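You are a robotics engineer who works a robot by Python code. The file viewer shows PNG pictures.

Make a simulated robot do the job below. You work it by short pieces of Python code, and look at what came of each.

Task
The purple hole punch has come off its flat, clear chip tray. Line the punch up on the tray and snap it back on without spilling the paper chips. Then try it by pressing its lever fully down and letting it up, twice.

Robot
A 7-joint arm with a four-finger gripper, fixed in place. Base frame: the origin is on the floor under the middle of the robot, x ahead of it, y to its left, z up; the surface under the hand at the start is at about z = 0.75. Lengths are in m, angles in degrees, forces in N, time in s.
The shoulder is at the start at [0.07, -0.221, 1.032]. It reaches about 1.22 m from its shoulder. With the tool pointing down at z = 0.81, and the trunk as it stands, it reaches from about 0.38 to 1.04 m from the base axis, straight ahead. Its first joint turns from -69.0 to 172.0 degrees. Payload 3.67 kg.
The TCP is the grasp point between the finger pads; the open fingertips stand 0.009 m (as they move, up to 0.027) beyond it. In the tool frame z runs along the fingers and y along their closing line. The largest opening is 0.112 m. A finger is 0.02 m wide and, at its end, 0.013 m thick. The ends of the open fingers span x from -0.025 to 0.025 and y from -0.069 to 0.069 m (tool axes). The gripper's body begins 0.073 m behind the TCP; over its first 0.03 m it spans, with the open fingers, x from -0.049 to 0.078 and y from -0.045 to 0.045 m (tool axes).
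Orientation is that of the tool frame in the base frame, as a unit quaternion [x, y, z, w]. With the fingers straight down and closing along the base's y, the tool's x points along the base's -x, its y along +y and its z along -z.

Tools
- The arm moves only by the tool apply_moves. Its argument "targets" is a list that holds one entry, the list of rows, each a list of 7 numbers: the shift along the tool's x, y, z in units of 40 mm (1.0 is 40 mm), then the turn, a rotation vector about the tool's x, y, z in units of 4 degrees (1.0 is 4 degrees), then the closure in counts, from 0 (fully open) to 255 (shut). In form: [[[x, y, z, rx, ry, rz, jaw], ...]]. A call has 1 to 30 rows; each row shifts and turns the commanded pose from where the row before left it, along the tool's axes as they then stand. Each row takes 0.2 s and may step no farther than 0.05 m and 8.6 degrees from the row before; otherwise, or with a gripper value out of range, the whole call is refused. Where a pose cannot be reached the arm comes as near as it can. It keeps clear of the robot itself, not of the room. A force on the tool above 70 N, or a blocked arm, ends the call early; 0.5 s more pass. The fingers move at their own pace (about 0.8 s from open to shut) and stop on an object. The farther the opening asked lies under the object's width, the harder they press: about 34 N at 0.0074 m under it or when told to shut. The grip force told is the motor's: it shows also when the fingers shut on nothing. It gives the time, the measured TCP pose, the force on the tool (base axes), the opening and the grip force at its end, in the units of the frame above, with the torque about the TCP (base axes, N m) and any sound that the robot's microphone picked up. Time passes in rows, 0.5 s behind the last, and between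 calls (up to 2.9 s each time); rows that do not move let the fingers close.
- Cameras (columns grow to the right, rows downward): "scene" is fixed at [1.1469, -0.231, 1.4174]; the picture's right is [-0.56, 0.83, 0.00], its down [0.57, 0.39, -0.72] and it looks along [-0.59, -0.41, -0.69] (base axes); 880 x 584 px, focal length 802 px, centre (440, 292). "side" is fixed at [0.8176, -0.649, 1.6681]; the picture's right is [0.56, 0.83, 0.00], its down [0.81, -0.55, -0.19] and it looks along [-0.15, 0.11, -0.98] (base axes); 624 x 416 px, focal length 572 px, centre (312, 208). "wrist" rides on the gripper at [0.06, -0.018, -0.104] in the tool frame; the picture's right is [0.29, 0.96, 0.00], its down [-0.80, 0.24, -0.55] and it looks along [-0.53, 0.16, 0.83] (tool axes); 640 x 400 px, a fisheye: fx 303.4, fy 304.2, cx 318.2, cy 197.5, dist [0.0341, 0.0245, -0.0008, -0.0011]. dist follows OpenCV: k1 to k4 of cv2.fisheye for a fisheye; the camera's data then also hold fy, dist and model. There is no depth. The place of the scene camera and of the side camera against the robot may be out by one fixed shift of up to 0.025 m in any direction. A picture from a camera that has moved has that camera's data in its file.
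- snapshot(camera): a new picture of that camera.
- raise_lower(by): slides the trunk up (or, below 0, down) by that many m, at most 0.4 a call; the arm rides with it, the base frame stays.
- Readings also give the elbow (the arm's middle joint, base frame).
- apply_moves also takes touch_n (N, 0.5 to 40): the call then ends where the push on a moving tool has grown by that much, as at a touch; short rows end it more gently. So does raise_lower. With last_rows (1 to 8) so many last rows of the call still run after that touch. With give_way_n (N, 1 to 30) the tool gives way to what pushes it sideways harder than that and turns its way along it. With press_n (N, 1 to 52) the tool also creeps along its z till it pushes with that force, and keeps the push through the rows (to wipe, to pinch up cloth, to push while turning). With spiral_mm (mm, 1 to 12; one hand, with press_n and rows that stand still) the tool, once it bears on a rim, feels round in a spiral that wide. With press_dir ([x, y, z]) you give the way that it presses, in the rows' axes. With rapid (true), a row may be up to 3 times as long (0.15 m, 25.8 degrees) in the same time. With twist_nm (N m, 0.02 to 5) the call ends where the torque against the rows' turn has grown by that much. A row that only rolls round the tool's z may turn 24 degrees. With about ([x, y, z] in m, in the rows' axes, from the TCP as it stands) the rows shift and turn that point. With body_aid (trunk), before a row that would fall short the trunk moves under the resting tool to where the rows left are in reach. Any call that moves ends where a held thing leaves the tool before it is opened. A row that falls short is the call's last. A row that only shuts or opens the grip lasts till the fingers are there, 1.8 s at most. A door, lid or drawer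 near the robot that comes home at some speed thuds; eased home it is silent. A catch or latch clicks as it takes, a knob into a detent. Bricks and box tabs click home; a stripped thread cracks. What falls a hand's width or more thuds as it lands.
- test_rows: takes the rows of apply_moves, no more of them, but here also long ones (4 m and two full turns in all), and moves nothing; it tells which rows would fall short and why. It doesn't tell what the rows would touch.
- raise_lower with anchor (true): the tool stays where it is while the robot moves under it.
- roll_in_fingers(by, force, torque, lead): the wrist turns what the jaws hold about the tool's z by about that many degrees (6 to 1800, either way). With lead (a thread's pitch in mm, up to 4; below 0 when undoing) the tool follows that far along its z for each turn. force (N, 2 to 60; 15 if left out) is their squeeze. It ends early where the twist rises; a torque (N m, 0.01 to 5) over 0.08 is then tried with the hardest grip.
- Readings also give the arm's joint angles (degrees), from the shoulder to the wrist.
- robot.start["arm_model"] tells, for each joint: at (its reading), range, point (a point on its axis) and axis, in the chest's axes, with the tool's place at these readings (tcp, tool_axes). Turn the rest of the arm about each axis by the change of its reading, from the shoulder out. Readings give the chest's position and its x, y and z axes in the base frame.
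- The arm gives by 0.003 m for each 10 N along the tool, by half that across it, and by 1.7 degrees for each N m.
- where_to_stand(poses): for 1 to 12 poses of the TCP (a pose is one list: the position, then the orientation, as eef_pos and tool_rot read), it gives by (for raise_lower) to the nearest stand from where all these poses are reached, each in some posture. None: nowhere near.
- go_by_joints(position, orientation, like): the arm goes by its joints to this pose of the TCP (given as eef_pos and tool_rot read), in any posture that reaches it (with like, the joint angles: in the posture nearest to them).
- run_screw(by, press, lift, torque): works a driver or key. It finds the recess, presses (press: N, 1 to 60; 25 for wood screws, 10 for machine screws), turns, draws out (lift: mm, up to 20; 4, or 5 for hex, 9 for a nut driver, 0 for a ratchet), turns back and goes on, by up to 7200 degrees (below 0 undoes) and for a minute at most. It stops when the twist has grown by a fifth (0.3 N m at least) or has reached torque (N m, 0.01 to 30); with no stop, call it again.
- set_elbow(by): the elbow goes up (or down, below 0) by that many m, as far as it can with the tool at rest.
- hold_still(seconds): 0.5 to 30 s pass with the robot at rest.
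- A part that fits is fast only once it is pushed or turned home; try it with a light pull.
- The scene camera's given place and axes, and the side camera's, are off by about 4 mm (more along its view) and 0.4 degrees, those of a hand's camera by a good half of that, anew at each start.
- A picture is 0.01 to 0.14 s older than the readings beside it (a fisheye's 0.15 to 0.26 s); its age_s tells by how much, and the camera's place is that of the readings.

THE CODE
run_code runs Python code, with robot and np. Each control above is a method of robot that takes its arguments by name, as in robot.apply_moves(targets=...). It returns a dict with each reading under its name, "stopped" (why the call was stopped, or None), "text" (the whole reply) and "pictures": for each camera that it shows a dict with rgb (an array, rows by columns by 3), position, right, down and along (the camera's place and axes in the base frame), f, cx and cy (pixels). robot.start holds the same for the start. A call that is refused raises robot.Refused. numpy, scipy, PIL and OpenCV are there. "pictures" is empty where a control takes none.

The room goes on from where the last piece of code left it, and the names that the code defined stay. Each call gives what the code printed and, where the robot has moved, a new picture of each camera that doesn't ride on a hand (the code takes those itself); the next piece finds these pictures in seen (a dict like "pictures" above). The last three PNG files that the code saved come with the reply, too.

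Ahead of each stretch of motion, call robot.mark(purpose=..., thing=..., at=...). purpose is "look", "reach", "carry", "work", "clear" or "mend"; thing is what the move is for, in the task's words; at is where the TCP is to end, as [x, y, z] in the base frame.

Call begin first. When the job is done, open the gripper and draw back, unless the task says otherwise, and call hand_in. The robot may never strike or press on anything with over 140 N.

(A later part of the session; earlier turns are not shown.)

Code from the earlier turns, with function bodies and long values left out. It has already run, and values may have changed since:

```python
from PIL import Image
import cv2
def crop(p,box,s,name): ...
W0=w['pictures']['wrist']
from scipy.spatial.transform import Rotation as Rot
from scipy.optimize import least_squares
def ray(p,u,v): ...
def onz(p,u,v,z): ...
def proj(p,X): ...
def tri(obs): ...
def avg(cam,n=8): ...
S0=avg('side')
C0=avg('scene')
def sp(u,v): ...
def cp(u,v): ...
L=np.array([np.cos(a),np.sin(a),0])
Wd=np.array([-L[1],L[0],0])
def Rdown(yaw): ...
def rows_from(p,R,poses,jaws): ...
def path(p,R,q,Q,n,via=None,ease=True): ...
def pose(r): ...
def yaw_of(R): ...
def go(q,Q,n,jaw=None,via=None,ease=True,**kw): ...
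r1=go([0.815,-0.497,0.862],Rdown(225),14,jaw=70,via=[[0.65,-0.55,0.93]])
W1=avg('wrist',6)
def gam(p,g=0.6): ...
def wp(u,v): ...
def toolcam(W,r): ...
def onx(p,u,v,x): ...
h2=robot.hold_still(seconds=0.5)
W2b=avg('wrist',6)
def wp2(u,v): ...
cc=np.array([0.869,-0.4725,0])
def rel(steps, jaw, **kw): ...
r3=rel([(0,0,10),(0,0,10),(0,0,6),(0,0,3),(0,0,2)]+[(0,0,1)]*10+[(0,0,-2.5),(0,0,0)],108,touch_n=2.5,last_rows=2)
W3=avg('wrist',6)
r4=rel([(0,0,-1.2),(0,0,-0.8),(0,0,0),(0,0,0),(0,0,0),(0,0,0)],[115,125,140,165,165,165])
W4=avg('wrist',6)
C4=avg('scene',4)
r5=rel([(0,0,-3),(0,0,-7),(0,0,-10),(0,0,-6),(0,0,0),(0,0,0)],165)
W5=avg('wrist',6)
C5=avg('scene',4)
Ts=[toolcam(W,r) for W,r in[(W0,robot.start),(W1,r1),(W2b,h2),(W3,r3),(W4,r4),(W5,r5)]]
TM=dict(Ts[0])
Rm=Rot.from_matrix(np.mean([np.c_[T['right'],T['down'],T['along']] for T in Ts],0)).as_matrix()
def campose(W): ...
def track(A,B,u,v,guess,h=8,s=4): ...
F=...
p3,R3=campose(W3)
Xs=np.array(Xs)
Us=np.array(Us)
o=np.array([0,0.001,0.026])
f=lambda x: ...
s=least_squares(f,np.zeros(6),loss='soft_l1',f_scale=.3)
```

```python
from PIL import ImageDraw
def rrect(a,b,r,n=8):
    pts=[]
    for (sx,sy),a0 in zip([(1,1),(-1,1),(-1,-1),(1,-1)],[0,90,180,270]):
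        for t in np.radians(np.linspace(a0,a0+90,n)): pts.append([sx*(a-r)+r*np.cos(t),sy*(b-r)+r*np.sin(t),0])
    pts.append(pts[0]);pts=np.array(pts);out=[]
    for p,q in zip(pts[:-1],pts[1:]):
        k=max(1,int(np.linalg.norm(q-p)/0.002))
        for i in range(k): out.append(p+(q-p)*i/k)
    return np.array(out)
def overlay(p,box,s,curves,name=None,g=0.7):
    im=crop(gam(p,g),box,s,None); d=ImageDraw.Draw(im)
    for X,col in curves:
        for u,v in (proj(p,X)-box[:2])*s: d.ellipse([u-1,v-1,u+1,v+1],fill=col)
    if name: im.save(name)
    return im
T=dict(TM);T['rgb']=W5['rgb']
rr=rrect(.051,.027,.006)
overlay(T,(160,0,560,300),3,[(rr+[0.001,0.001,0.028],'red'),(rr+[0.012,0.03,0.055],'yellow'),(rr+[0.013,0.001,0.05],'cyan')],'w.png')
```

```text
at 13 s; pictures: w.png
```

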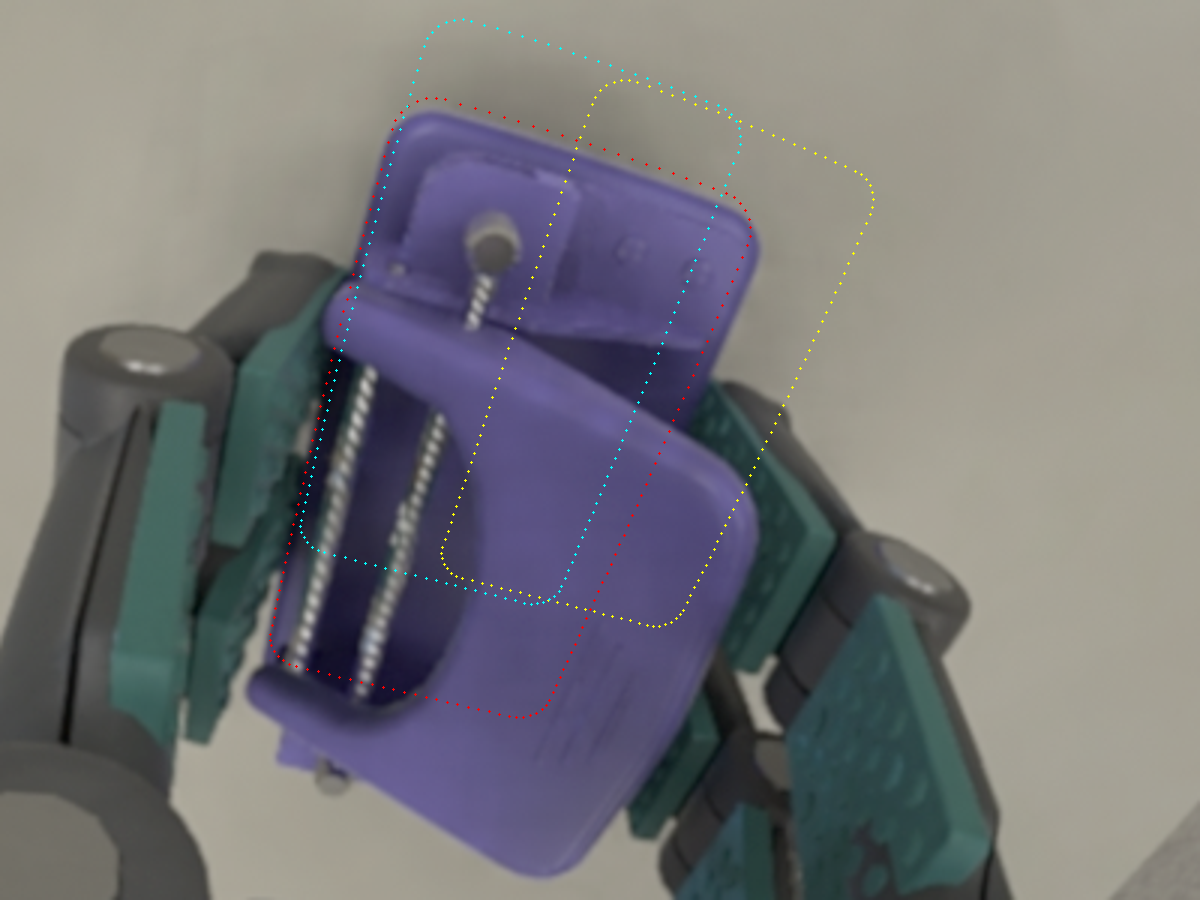

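```python
robot.mark(purpose='carry',thing='purple hole punch',at=[0.7245,-0.802,0.785])
Qt=Rdown(283.6)*Rot.from_rotvec(np.radians([-1.2,0,0]))
q=np.array([0.7245,-0.802,0.812])-Rdown(283.6).apply([0.024,0.035,0])
ps5,Rs5=campose(W5); ps5=(ps5+pose(r5)[0])/2
ps=path(ps5,Rs5,q,Qt,15,via=[[0.83,-0.60,0.85]]); ps+= [ps[-1]]*2
r6=robot.apply_moves(targets=[rows_from(ps5,Rs5,ps,[165]*17)]); print(r6['text']); print(q)
W6=avg('wrist',8); C6=avg('scene',6); S6=avg('side',6)
p,R=campose(W6); print(p,yaw_of(R),R.inv().apply([0,0,-1]))
crop(gam(W6,.8),(240,0,500,180),6,'w.png')
crop(gam(C6,.8),(160,250,320,390),8,'c.png')
```

```text
t: 17.5
eef_pos: [0.7547, -0.7693, 0.8148]
tool_rot: [0.785, -0.619, -0.006, 0.007]
contact_force: [-0.1, -0.3, -0.3]
mean force: [0.25, 0.09, -1.39]
torque: [-0.01, 0.02, -0.01]
grip_width: 0.0526
finger_force: 33.8
joint angles: [131.1, 38.4, -13.1, 66.0, -16.7, -57.7, -132.6]
elbow: [0.3956, -0.5481, 1.2699]
joints allow a turn about the tool's z of: [340.0, -50.0]
trunk travel left (down, up): [-0.48, 0.36]
chest position: [-0.0001, -0.0025, 1.0311]
chest axes: [[1.0, 0.0, -0.0004], [0.0, 1.0, 0.0009], [0.0004, -0.0009, 1.0]]
[ 0.7529 -0.7704  0.812 ]
[ 0.7546 -0.7696  0.8143] 283.4493740078518 [-0.0009 -0.0188  0.9998]
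at 18 s; pictures: scene, side, w.png, c.png
```

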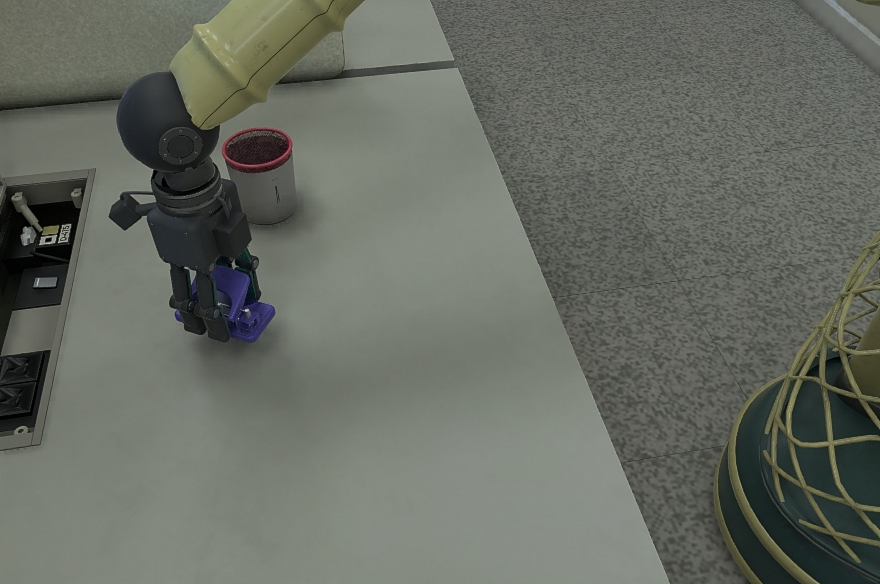

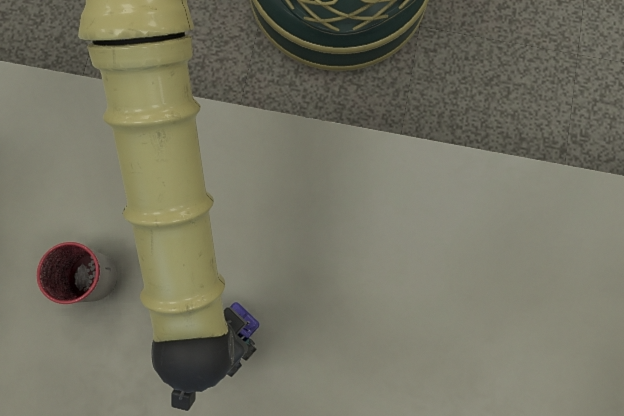

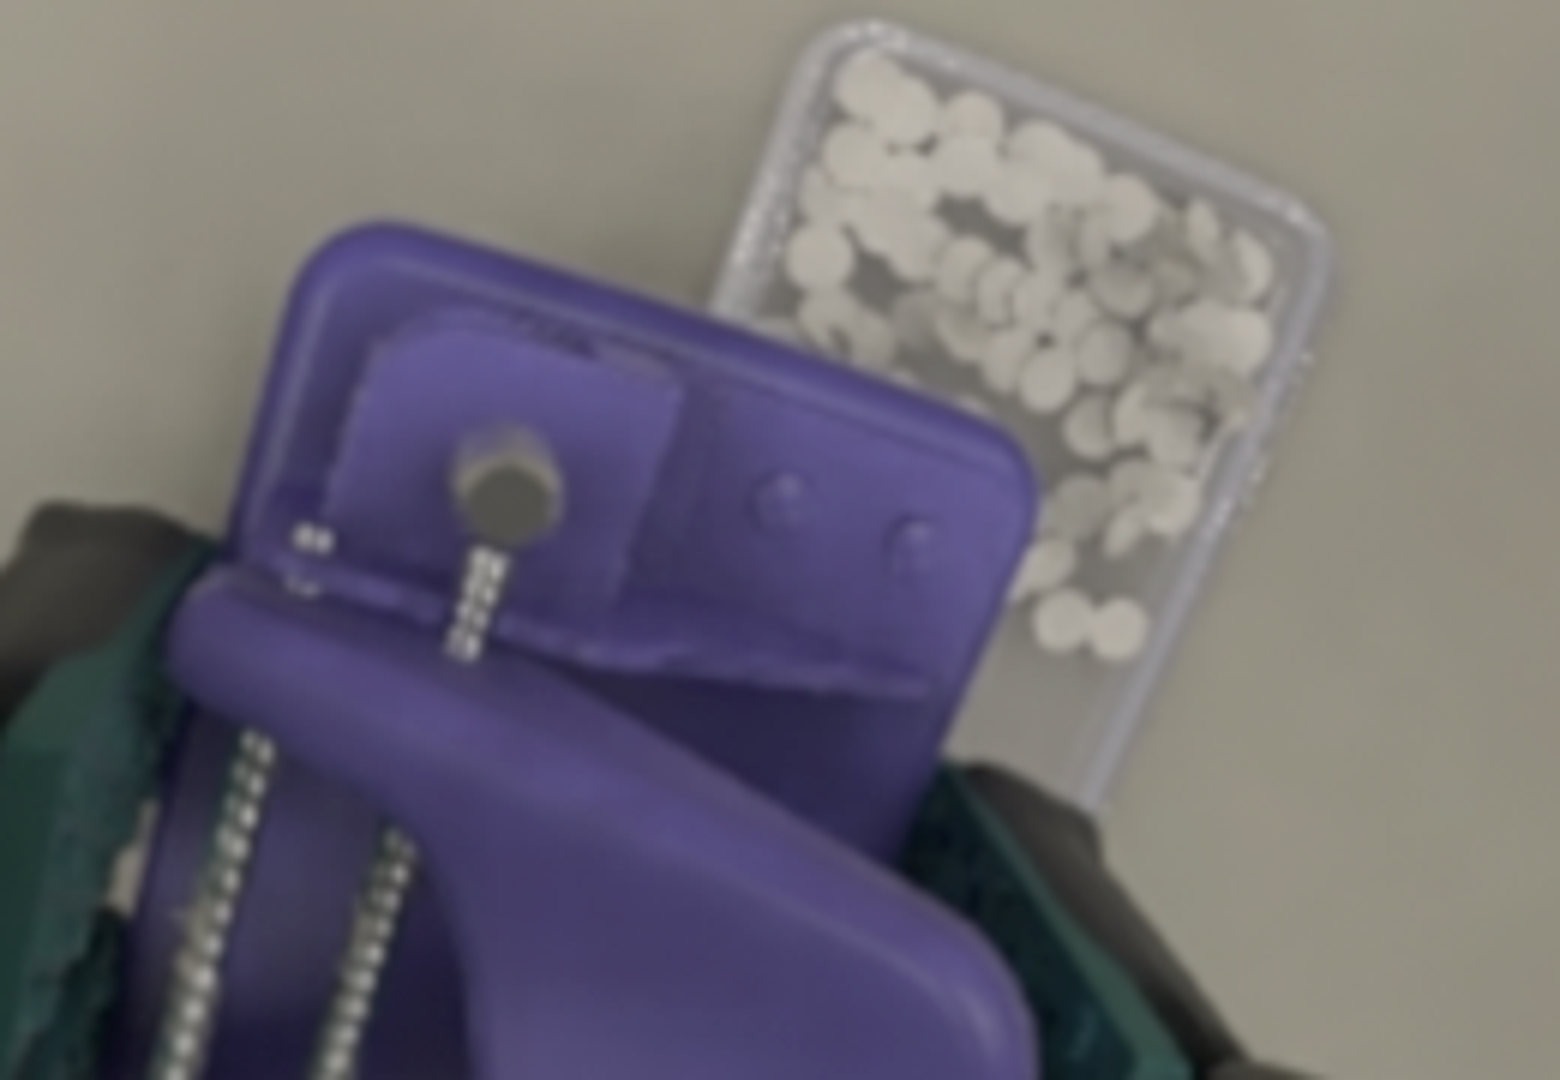

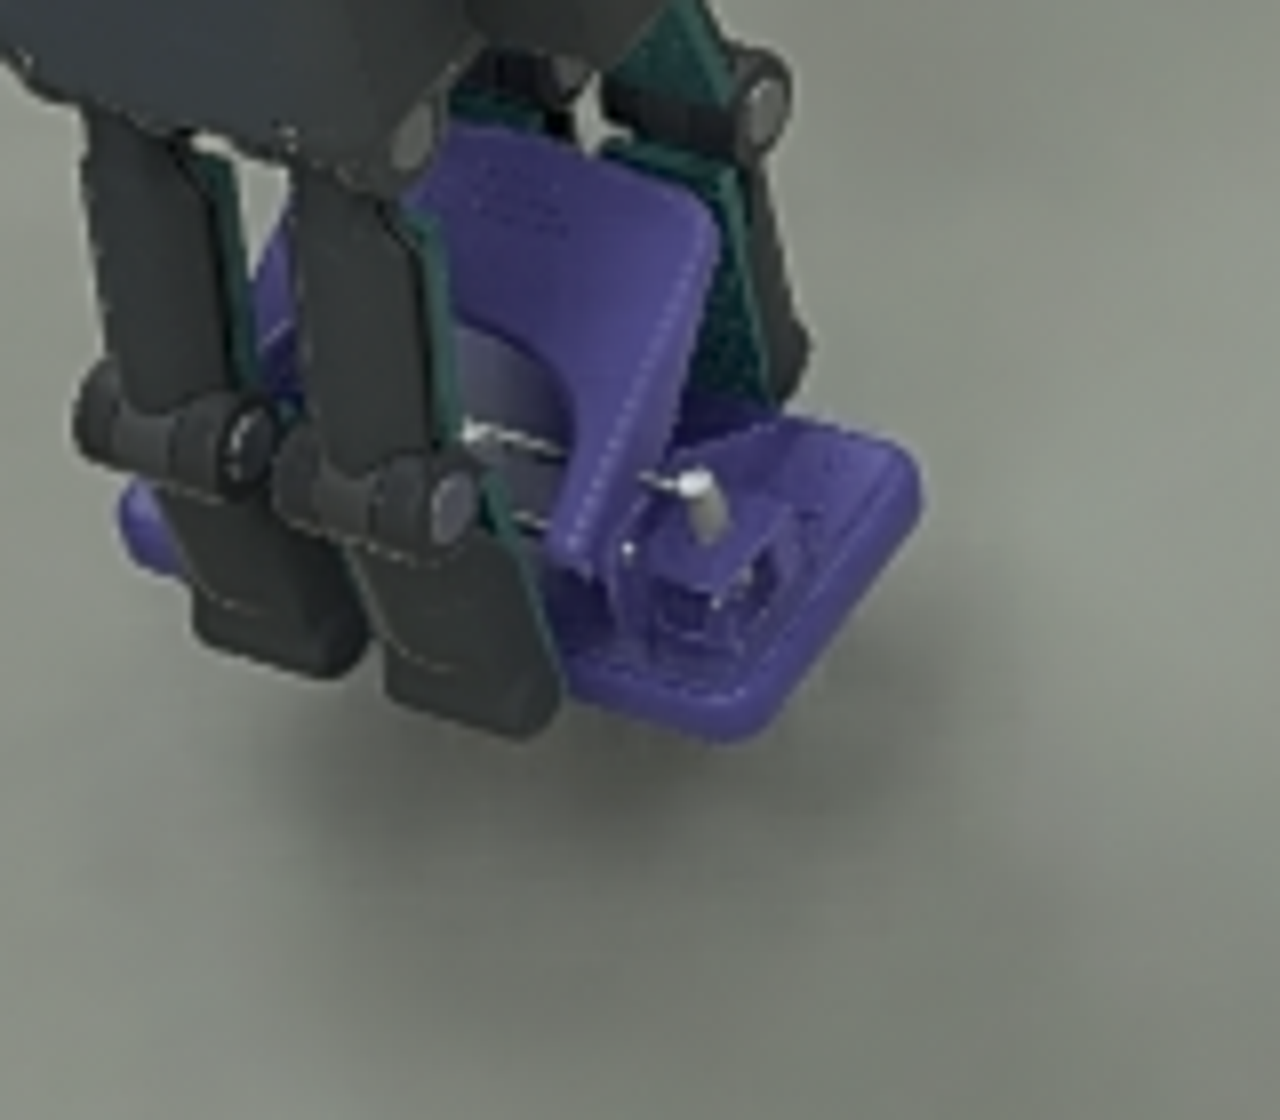

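```python
from scipy.ndimage import map_coordinates, gaussian_filter1d
def sample(p,X):
    uv=proj(p,X.reshape(-1,3))-0.5
    return np.stack([map_coordinates(p['rgb'][...,k].astype(float),[uv[:,1],uv[:,0]],order=3,mode='nearest') for k in range(3)],-1).reshape(X.shape[:-1]+(3,))
def rect(p,o,yaw,xr,yr,s=12,grid=10,g=.8):
    Q=Rdown(yaw); xs=np.arange(xr[1],xr[0],-1/s); ys=np.arange(yr[0],yr[1],1/s)
    X=o+xs[:,None,None]*Q.apply([1e-3,0,0])+ys[None,:,None]*Q.apply([0,1e-3,0])
    im=Image.fromarray((255*(np.clip(sample(p,X),0,255)/255)**g).astype(np.uint8)); d=ImageDraw.Draw(im)
    for x in range(int(np.ceil(xr[0]/grid))*grid,xr[1]+1,grid):
        d.text((2,(xr[1]-x)*s),str(x),fill='yellow')
        for y in range(int(np.ceil(yr[0]/grid))*grid,yr[1]+1,grid):
            u,v=(y-yr[0])*s,(xr[1]-x)*s; d.line([u-4,v,u+4,v],fill='red'); d.line([u,v-4,u,v+4],fill='red'); d.text((u,2),str(y),fill='yellow')
    return im
p6,R6=campose(W6); y6=yaw_of(R6)
a=rect(W6,np.r_[p6[:2],0.756],y6,(10,85),(0,70),11); b=rect(W6,p6-[0,0,0.0235],y6,(-15,60),(-35,35),11)
m=Image.new('RGB',(1540,825)); m.paste(a,(0,0)); m.paste(b,(770,0)); m.save('a.png')
a=rect(C0,np.array([0.743,-0.8078,0.7545]),283.6,(-60,60),(-35,35),7); b=rect(S0,np.array([0.743,-0.8078,0.7545]),283.6,(-60,60),(-35,35),7); c_=rect(S0,np.array([0.887,-0.479,0.7545]),225,(-60,60),(-35,35),7)
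m=Image.new('RGB',(1470,840)); m.paste(a,(0,0)); m.paste(b,(490,0));m.paste(c_,(980,0)); m.save('b.png')
```

```text
at 18 s; pictures: a.png, b.png
```

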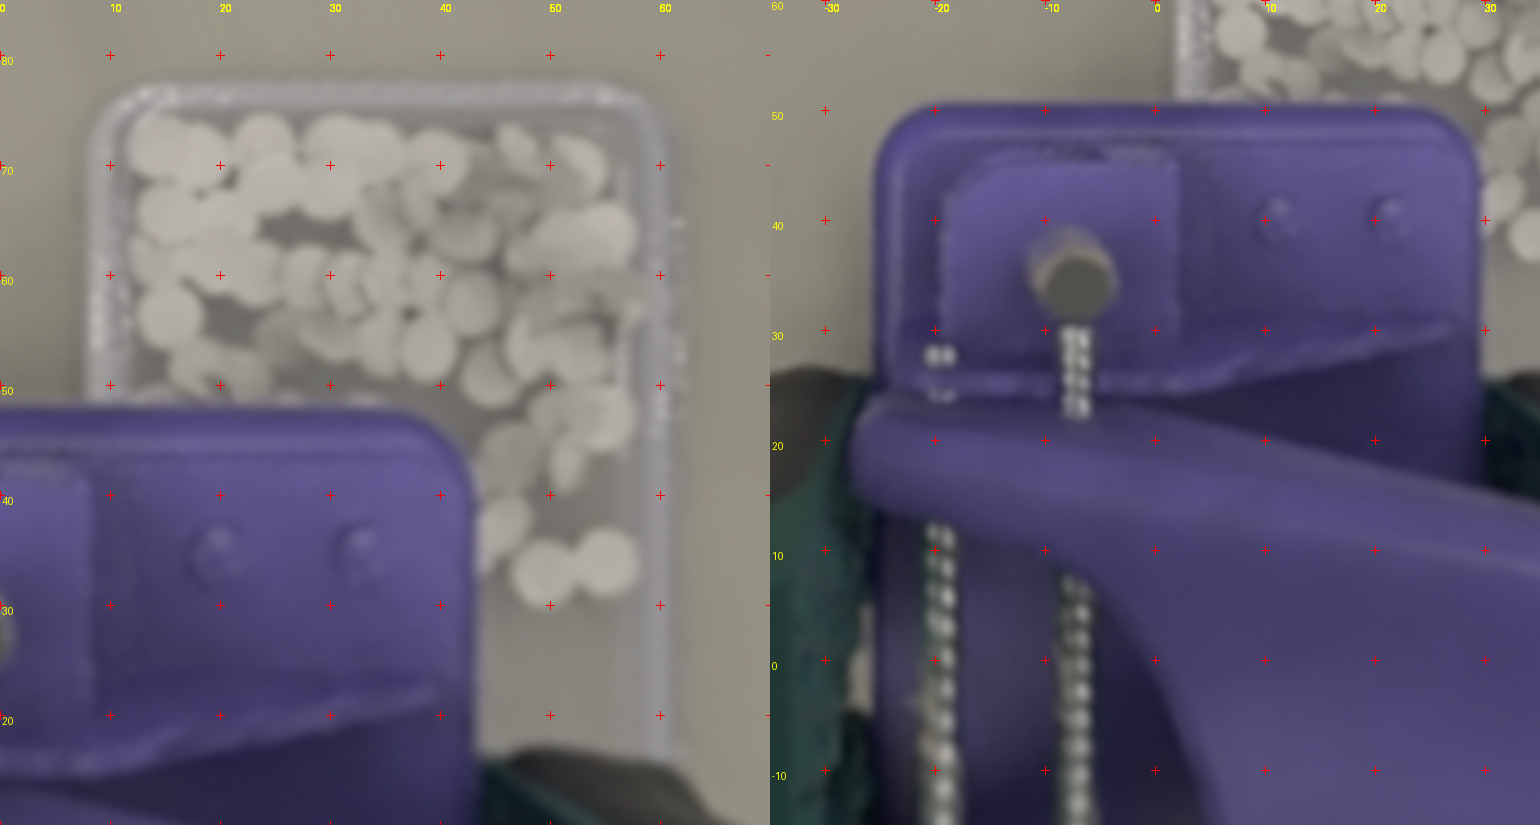

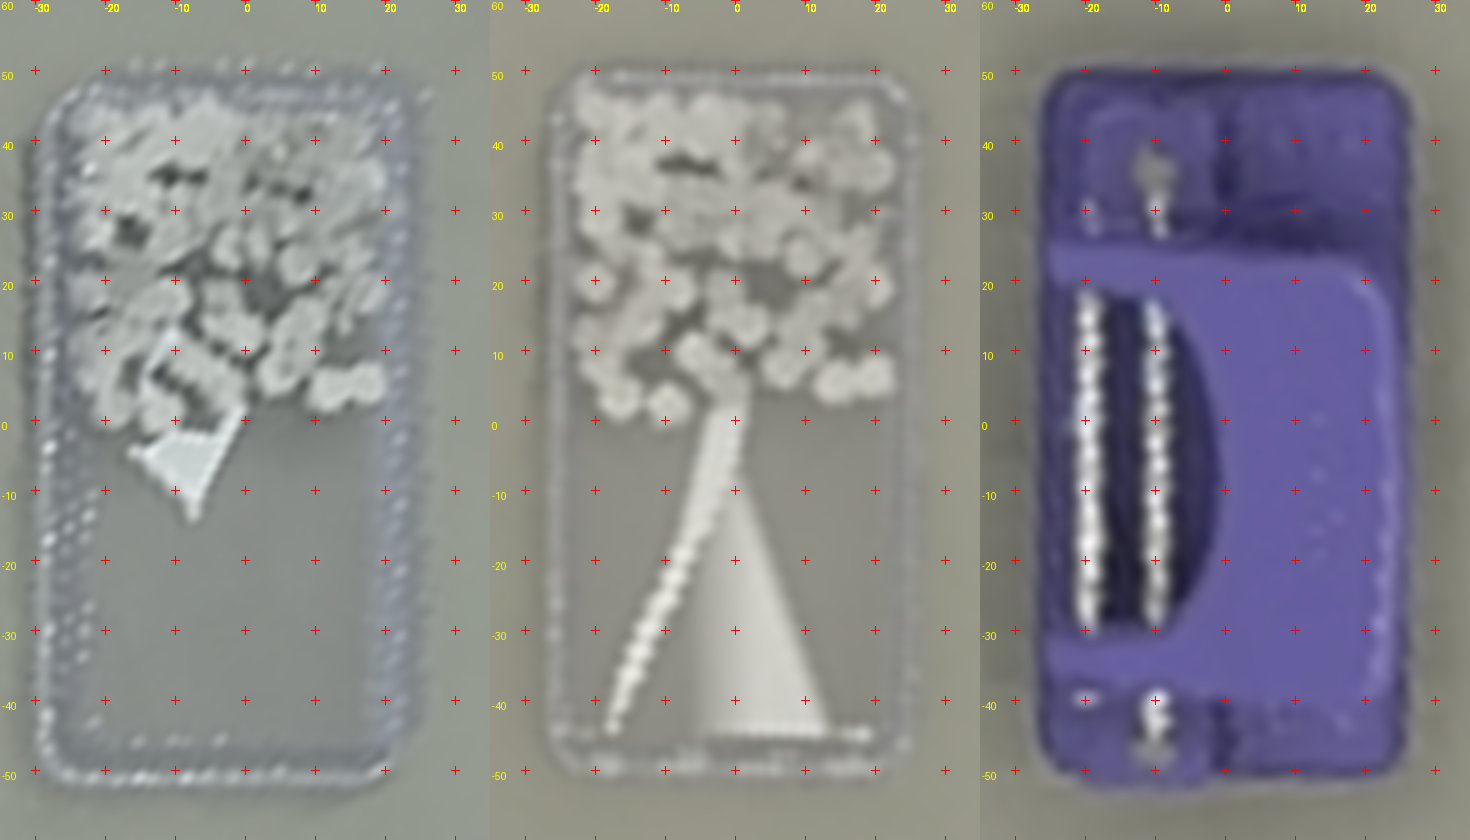

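```python
def prof(p,o,yaw,axis,rng,span,ch=None):
    Q=Rdown(yaw); t=np.arange(rng[0],rng[1],0.1); w=np.arange(span[0],span[1],0.25)
    e1,e2=(Q.apply([1e-3,0,0]),Q.apply([0,1e-3,0]))
    if axis=='y': e1,e2=e2,e1
    return t,sample(p,o+t[:,None,None]*e1+w[None,:,None]*e2).mean(1)
def edge(p,o,yaw,axis,rng,span,sign):
    t,c=prof(p,o,yaw,axis,rng,span); v=c[:,2]-c[:,1]; g=gaussian_filter1d(v,3,order=1)*sign; return round(t[np.argmax(g)],2)
ot=np.r_[p6[:2],0.756]; op=p6-[0,0,0.0235]
for ax,rng,sp_ in [('x',(73,81),(18,50)),('y',(5,13),(51,68)),('y',(56,65),(18,45))]:
    t,c=prof(W6,ot,y6,ax,rng,sp_); print(ax); 
    for a,b in zip(t[::4],c[::4]): print('  %.1f  %.0f %.1f'%(a,b[1],b[2]-b[1]),end=';')
    print()
print('tray end',[edge(W6,ot,y6,'x',(75,81),(a,a+8),-1) for a in (16,24,32,40,46)])
print('tray left',[edge(W6,ot,y6,'y',(5,11),(a,a+6),1) for a in (50,56,62)])
print('tray right',[edge(W6,ot,y6,'y',(59,65),(a,a+10),-1) for a in (18,28,38,48,58)])
print('punch end',[edge(W5,campose(W5)[0]-[0,0,.0235],yaw_of(campose(W5)[1]),'x',(47,54),(a,a+8),-1) for a in (-17,-9,-1,7,13)])
print('punch end',[edge(W6,op,y6,'x',(47,54),(a,a+8),-1) for a in (-17,-9,-1,7,13)])
print('punch left',[edge(W6,op,y6,'y',(-28,-22),(a,a+5),1) for a in (-40,-35,28,33,38)])
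print('punch right',[edge(W6,op,y6,'y',(26,33),(a,a+5),-1) for a in (28,33,38)])
```

```text
x
  73.0  140 -8.4;  73.4  134 -7.5;  73.8  129 -6.5;  74.2  122 -5.2;  74.6  118 -4.1;  75.0  119 -2.8;  75.4  126 -1.6;  75.8  135 -0.5;  76.2  138 0.1;  76.6  138 -0.4;  77.0  137 -2.1;  77.4  132 -4.4;  77.8  125 -7.3;  78.2  121 -10.2;  78.6  123 -12.4;  79.0  125 -13.7;  79.4  127 -14.4;  79.8  128 -14.7;  80.2  129 -14.8;  80.6  130 -15.1;
y
  5.0  112 -12.3;  5.4  111 -12.2;  5.8  109 -11.9;  6.2  108 -11.7;  6.6  106 -11.1;  7.0  105 -9.6;  7.4  108 -7.7;  7.8  120 -5.7;  8.2  135 -4.0;  8.6  147 -2.9;  9.0  150 -2.2;  9.4  146 -1.5;  9.8  138 -0.9;  10.2  130 -0.4;  10.6  125 -0.4;  11.0  123 -0.7;  11.4  122 -1.6;  11.8  118 -3.2;  12.2  117 -5.2;  12.6  124 -6.9;
y
  56.0  123 -6.5;  56.4  124 -5.8;  56.8  123 -5.1;  57.2  121 -4.1;  57.6  119 -2.9;  58.0  117 -1.5;  58.4  118 0.1;  58.8  121 1.7;  59.2  125 2.9;  59.6  127 3.6;  60.0  127 3.6;  60.4  124 2.8;  60.8  119 1.0;  61.2  114 -1.3;  61.6  113 -3.7;  62.0  114 -6.2;  62.4  116 -8.7;  62.8  118 -10.7;  63.2  120 -12.1;  63.6  121 -13.2;  64.0  122 -13.8;  64.4  123 -14.1;  64.8  123 -14.2;
tray end [np.float64(77.9), np.float64(77.7), np.float64(77.8), np.float64(77.7), np.float64(77.7)]
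tray left [np.float64(7.5), np.float64(7.4), np.float64(7.6)]
tray right [np.float64(61.9), np.float64(61.7), np.float64(61.9), np.float64(62.0), np.float64(61.8)]
punch end [np.float64(50.7), np.float64(50.7), np.float64(50.7), np.float64(50.7), np.float64(50.7)]
punch end [np.float64(50.6), np.float64(50.6), np.float64(50.6), np.float64(50.6), np.float64(50.5)]
punch left [np.float64(-25.8), np.float64(-25.6), np.float64(-25.7), np.float64(-25.7), np.float64(-25.7)]
punch right [np.float64(29.7), np.float64(29.7), np.float64(29.6)]
at 18 s; pictures: none, as the robot has not moved
```

```python
tgt=p6+Rdown(y6).apply([0.0274,0.0326,0]); print(tgt)
robot.mark(purpose='carry',thing='purple hole punch',at=[float(tgt[0]),float(tgt[1]),0.785])
q=np.r_[tgt[:2],0.793]
ps=path(p6,R6,q,R6,6,via=[np.r_[tgt[:2],0.808]]); ps+=[ps[-1]]*2
r7=robot.apply_moves(targets=[rows_from(p6,R6,ps,[165]*8)]); print(r7['text'])
W7=avg('wrist',8); C7=avg('scene',6); S7=avg('side',6)
p7,R7=campose(W7); y7=yaw_of(R7); print(p7,y7,R7.inv().apply([0,0,-1]))
crop(gam(W7,.8),(240,0,460,150),7,'w.png')
a=crop(gam(C7,.8),(170,255,290,355),7,None);b=crop(gam(C0,.8),(170,255,290,355),7,None)
m=Image.new('RGB',(1680,700)); m.paste(a,(0,0)); m.paste(b,(840,0)); m.save('c.png')
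```

```text
[ 0.7293 -0.8039  0.8143]
t: 19.3
eef_pos: [0.7287, -0.8046, 0.7935]
tool_rot: [0.788, -0.615, -0.007, 0.009]
contact_force: [0.2, 0.9, -1.2]
mean force: [0.29, 0.29, -1.43]
torque: [0.01, 0.01, -0.01]
grip_width: 0.0526
finger_force: 33.1
joint angles: [130.8, 41.5, -13.8, 65.5, -17.8, -56.7, -135.3]
elbow: [0.3802, -0.5725, 1.2567]
joints allow a turn about the tool's z of: [350.0, -50.0]
trunk travel left (down, up): [-0.48, 0.36]
chest position: [-0.0003, -0.0012, 1.0323]
chest axes: [[1.0, 0.0, -0.0005], [0.0, 1.0, 0.001], [0.0005, -0.001, 1.0]]
[ 0.7289 -0.8041  0.7931] 283.8923191602952 [ 0.0004 -0.0184  0.9998]
at 19 s; pictures: scene, side, w.png, c.png
```

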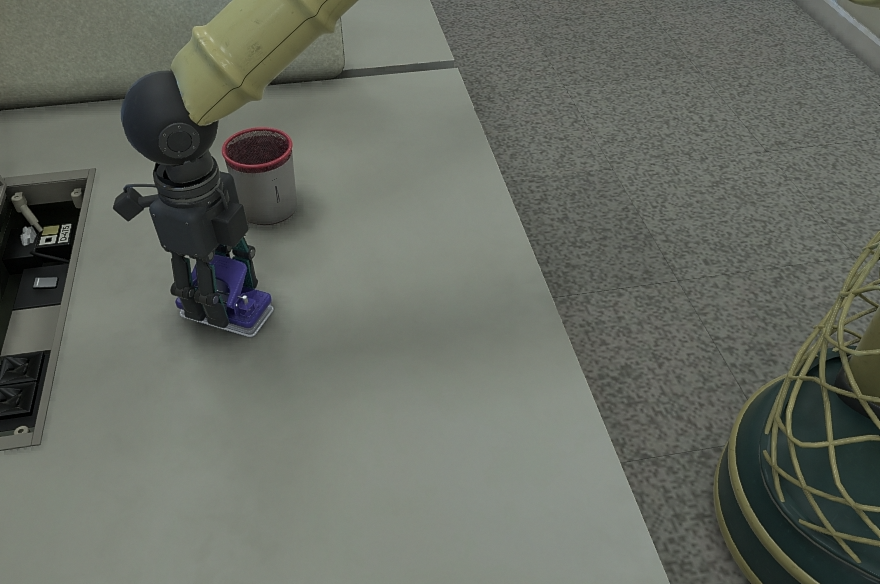

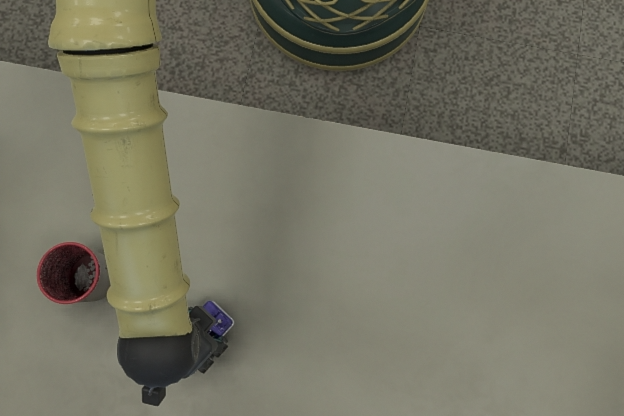

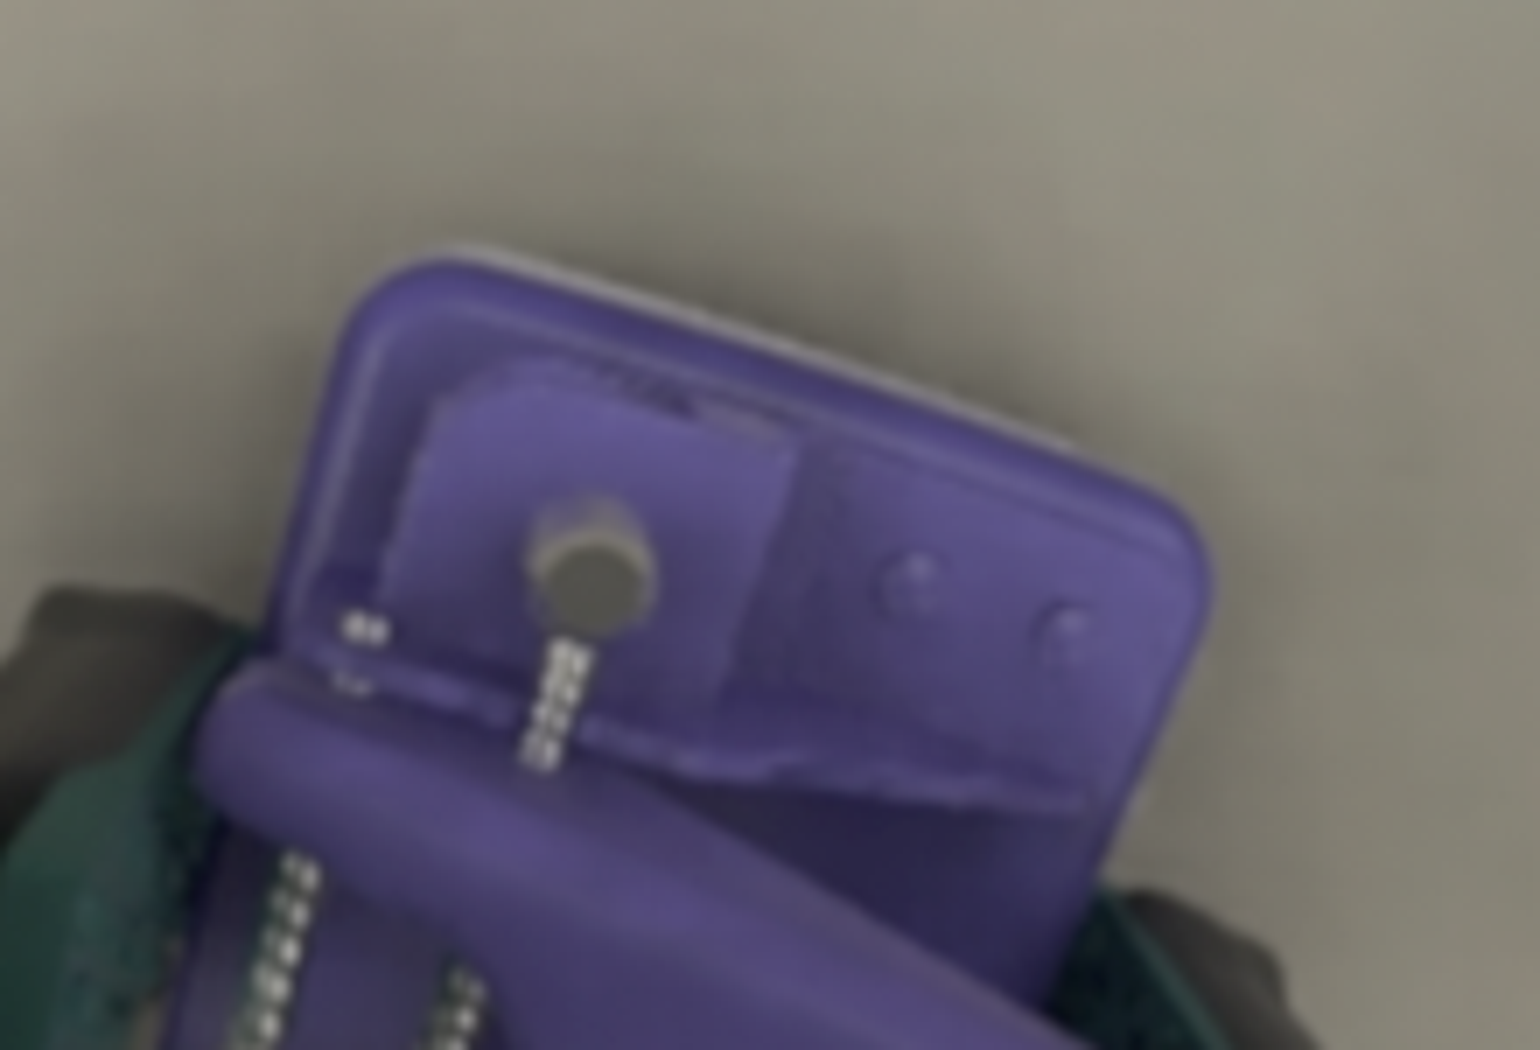

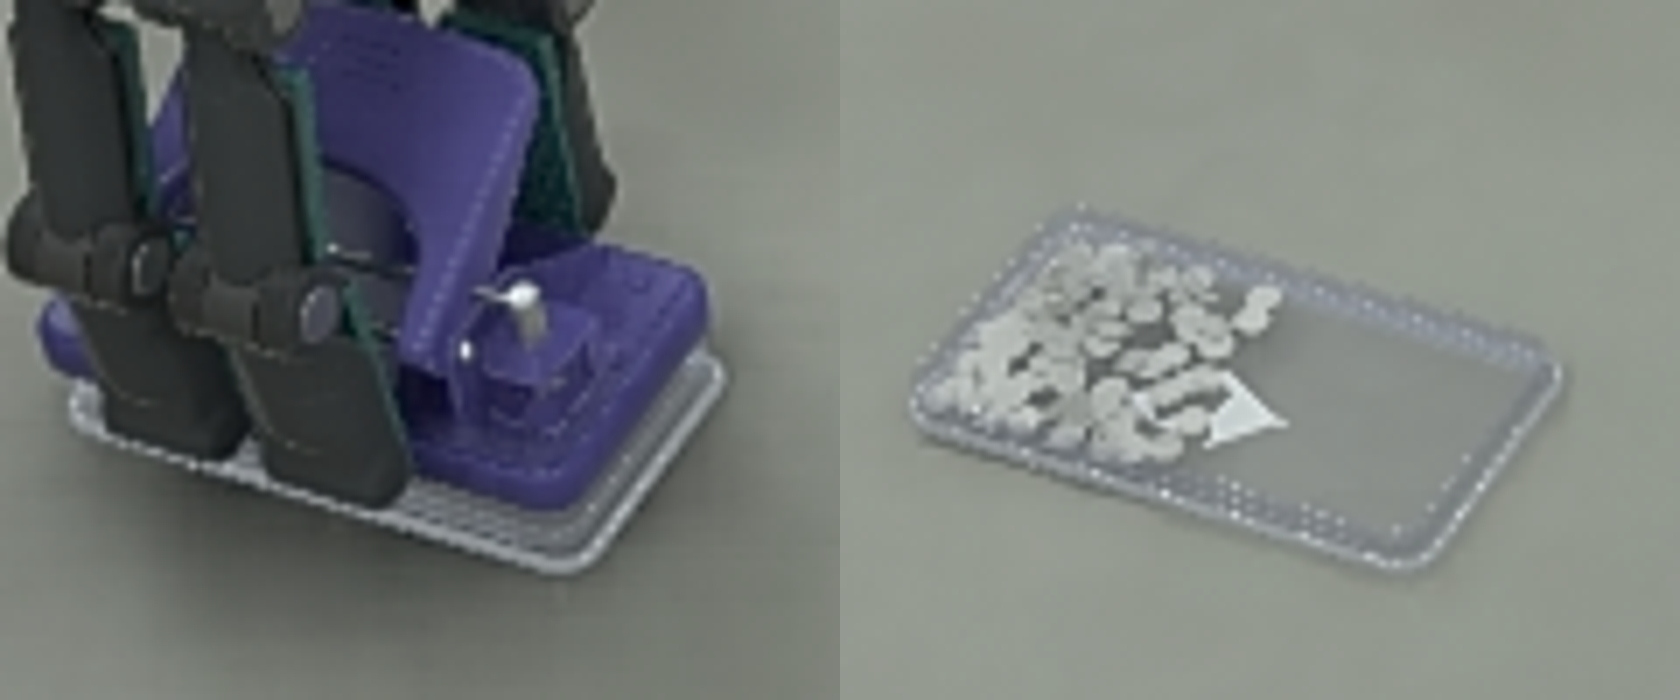

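```python
def gedge(p,o,yaw,axis,rng,span,sign,ch=1):
    t,c=prof(p,o,yaw,axis,rng,span); g=gaussian_filter1d(c[:,ch],3,order=1)*sign; return round(float(t[np.argmax(g)]),2)
ot=np.r_[p7[:2],0.754]; op=p7-[0,0,0.027]
print('tray end',[gedge(W7,ot,y7,'x',(49,55),(a,a+8),-1) for a in (-17,-9,-1,7,13)])
print('punch end',[gedge(W7,op,y7,'x',(47,54),(a,a+8),1) for a in (-17,-9,-1,7,13)])
oc=np.array([0.743,-0.8078,0.751])
ims=[rect(S7,oc,283.6,(-60,-20),(-35,35),10),rect(S7,oc+[0,0,.0135],283.6,(-60,-20),(-35,35),10),rect(C7,oc-[0,0,.0025],283.6,(-60,-20),(-35,35),10),rect(C7,oc+[0,0,.0115],283.6,(-60,-20),(-35,35),10),rect(W7,ot,y7,(25,60),(-35,35),10),rect(W7,p7-[0,0,.022],y7,(25,60),(-35,35),10)]
m=Image.new('RGB',(1400,1150))
for i,im in enumerate(ims): m.paste(im,(700*(i%2),400*(i//2)))
m.save('a.png')
```

```text
tray end [50.7, 50.7, 50.7, 50.6, 50.6]
punch end [50.4, 50.3, 50.3, 50.3, 50.3]
at 19 s; pictures: a.png
```

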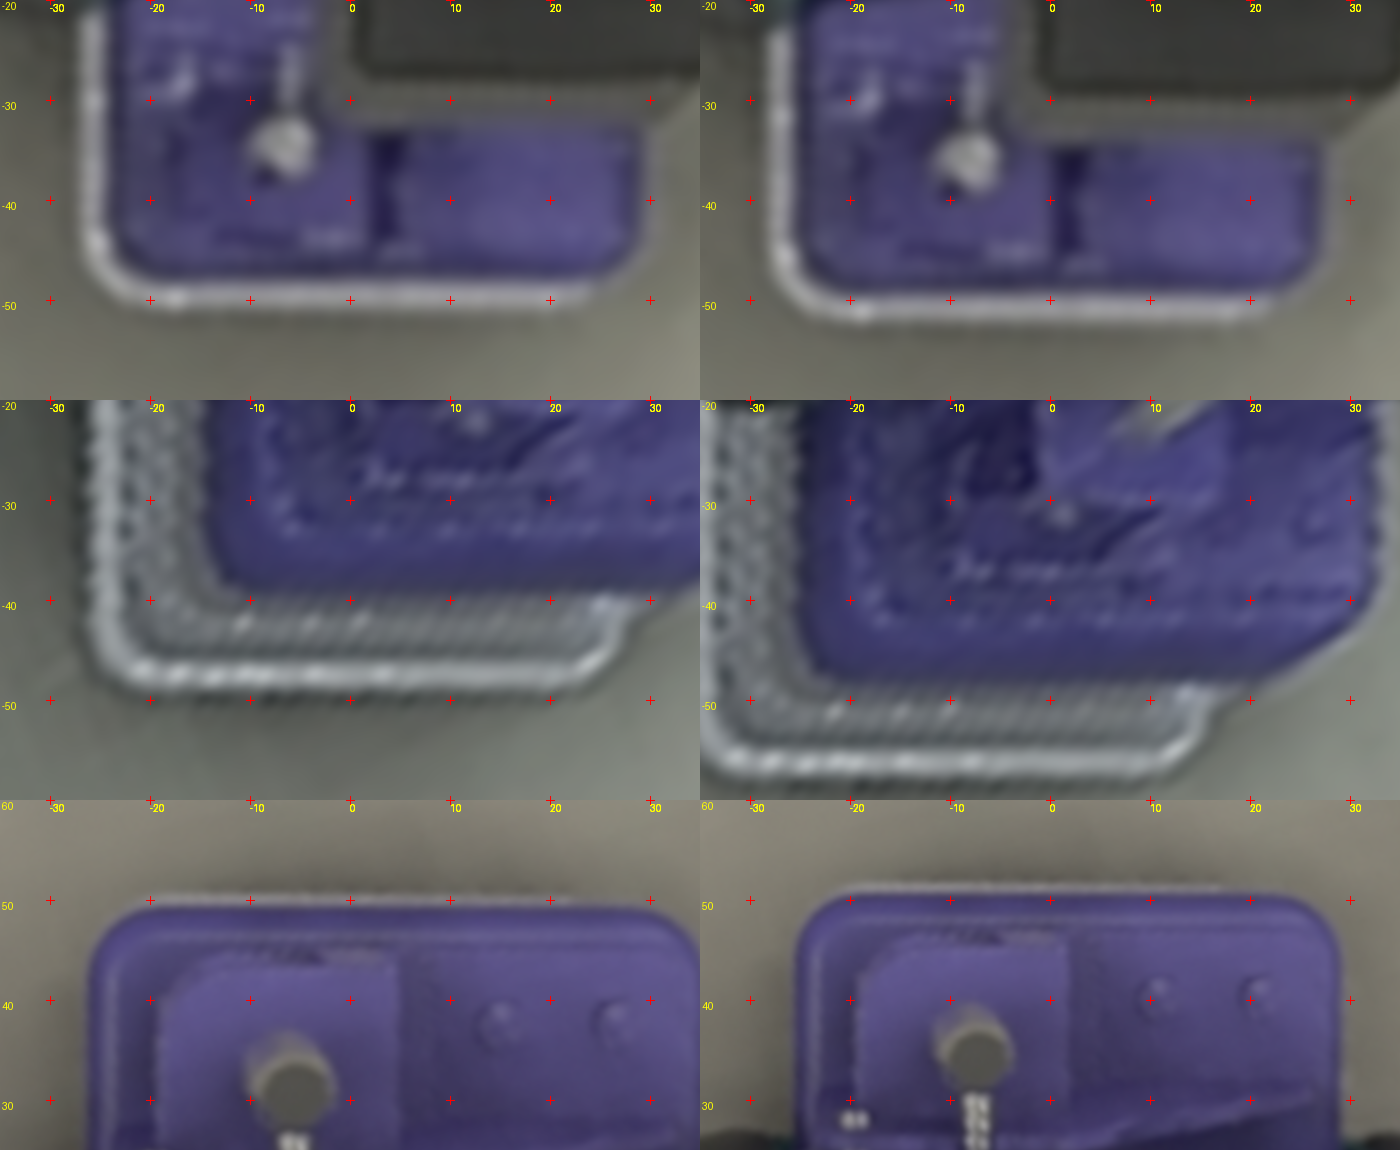

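```python
robot.mark(purpose='carry',thing='purple hole punch',at=[0.7295,-0.8035,0.784])
r8=rel([(-0.3,-0.45,2),(-0.2,-0.3,1.5)]+[(0,-0.015,0.8)]*16,165,touch_n=3)
print(r8['stopped'])
def look(r,n=6):
    W=avg('wrist',n); C=avg('scene',n); S=avg('side',n)
    p,R=campose(W); print('cam pose',p,round(yaw_of(R),2),R.inv().apply([0,0,-1]))
    m=Image.new('RGB',(1540,1400)); m.paste(crop(gam(W,.8),(180,0,488,140),5,None),(0,0)); m.paste(crop(gam(C,.8),(170,255,290,355),7,None),(0,700)); m.paste(crop(gam(S,.8),(180,285,250,355),10,None),(840,700)); m.save('c.png')
    return W,C,S
W8,C8,S8=look(r8)
```

```text
t: 21.5
eef_pos: [0.7279, -0.8035, 0.7867]
tool_rot: [0.788, -0.615, -0.007, 0.009]
contact_force: [-0.3, 0.6, -1.0]
torque: [-0.01, 0.04, -0.01]
grip_width: 0.0526
finger_force: 32.9
joint angles: [130.3, 41.6, -13.6, 65.6, -17.8, -56.2, -135.2]
elbow: [0.3847, -0.5723, 1.2531]
joints allow a turn about the tool's z of: [350.0, -50.0]
trunk travel left (down, up): [-0.48, 0.36]
chest position: [-0.0004, -0.0011, 1.0323]
chest axes: [[1.0, 0.0, -0.0004], [0.0, 1.0, 0.001], [0.0004, -0.001, 1.0]]
stopped in row 8: the force on the tool changed by as much as was asked; the commanded pose now lies on the row's line, as far along as the tool got
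stopped in row 8: the force on the tool changed by as much as was asked; the commanded pose now lies on the row's line, as far along as the tool got
cam pose [ 0.7293 -0.8039  0.7868] 284.01 [-0.0008 -0.0213  0.9998]
at 22 s; pictures: scene, side, c.png
```

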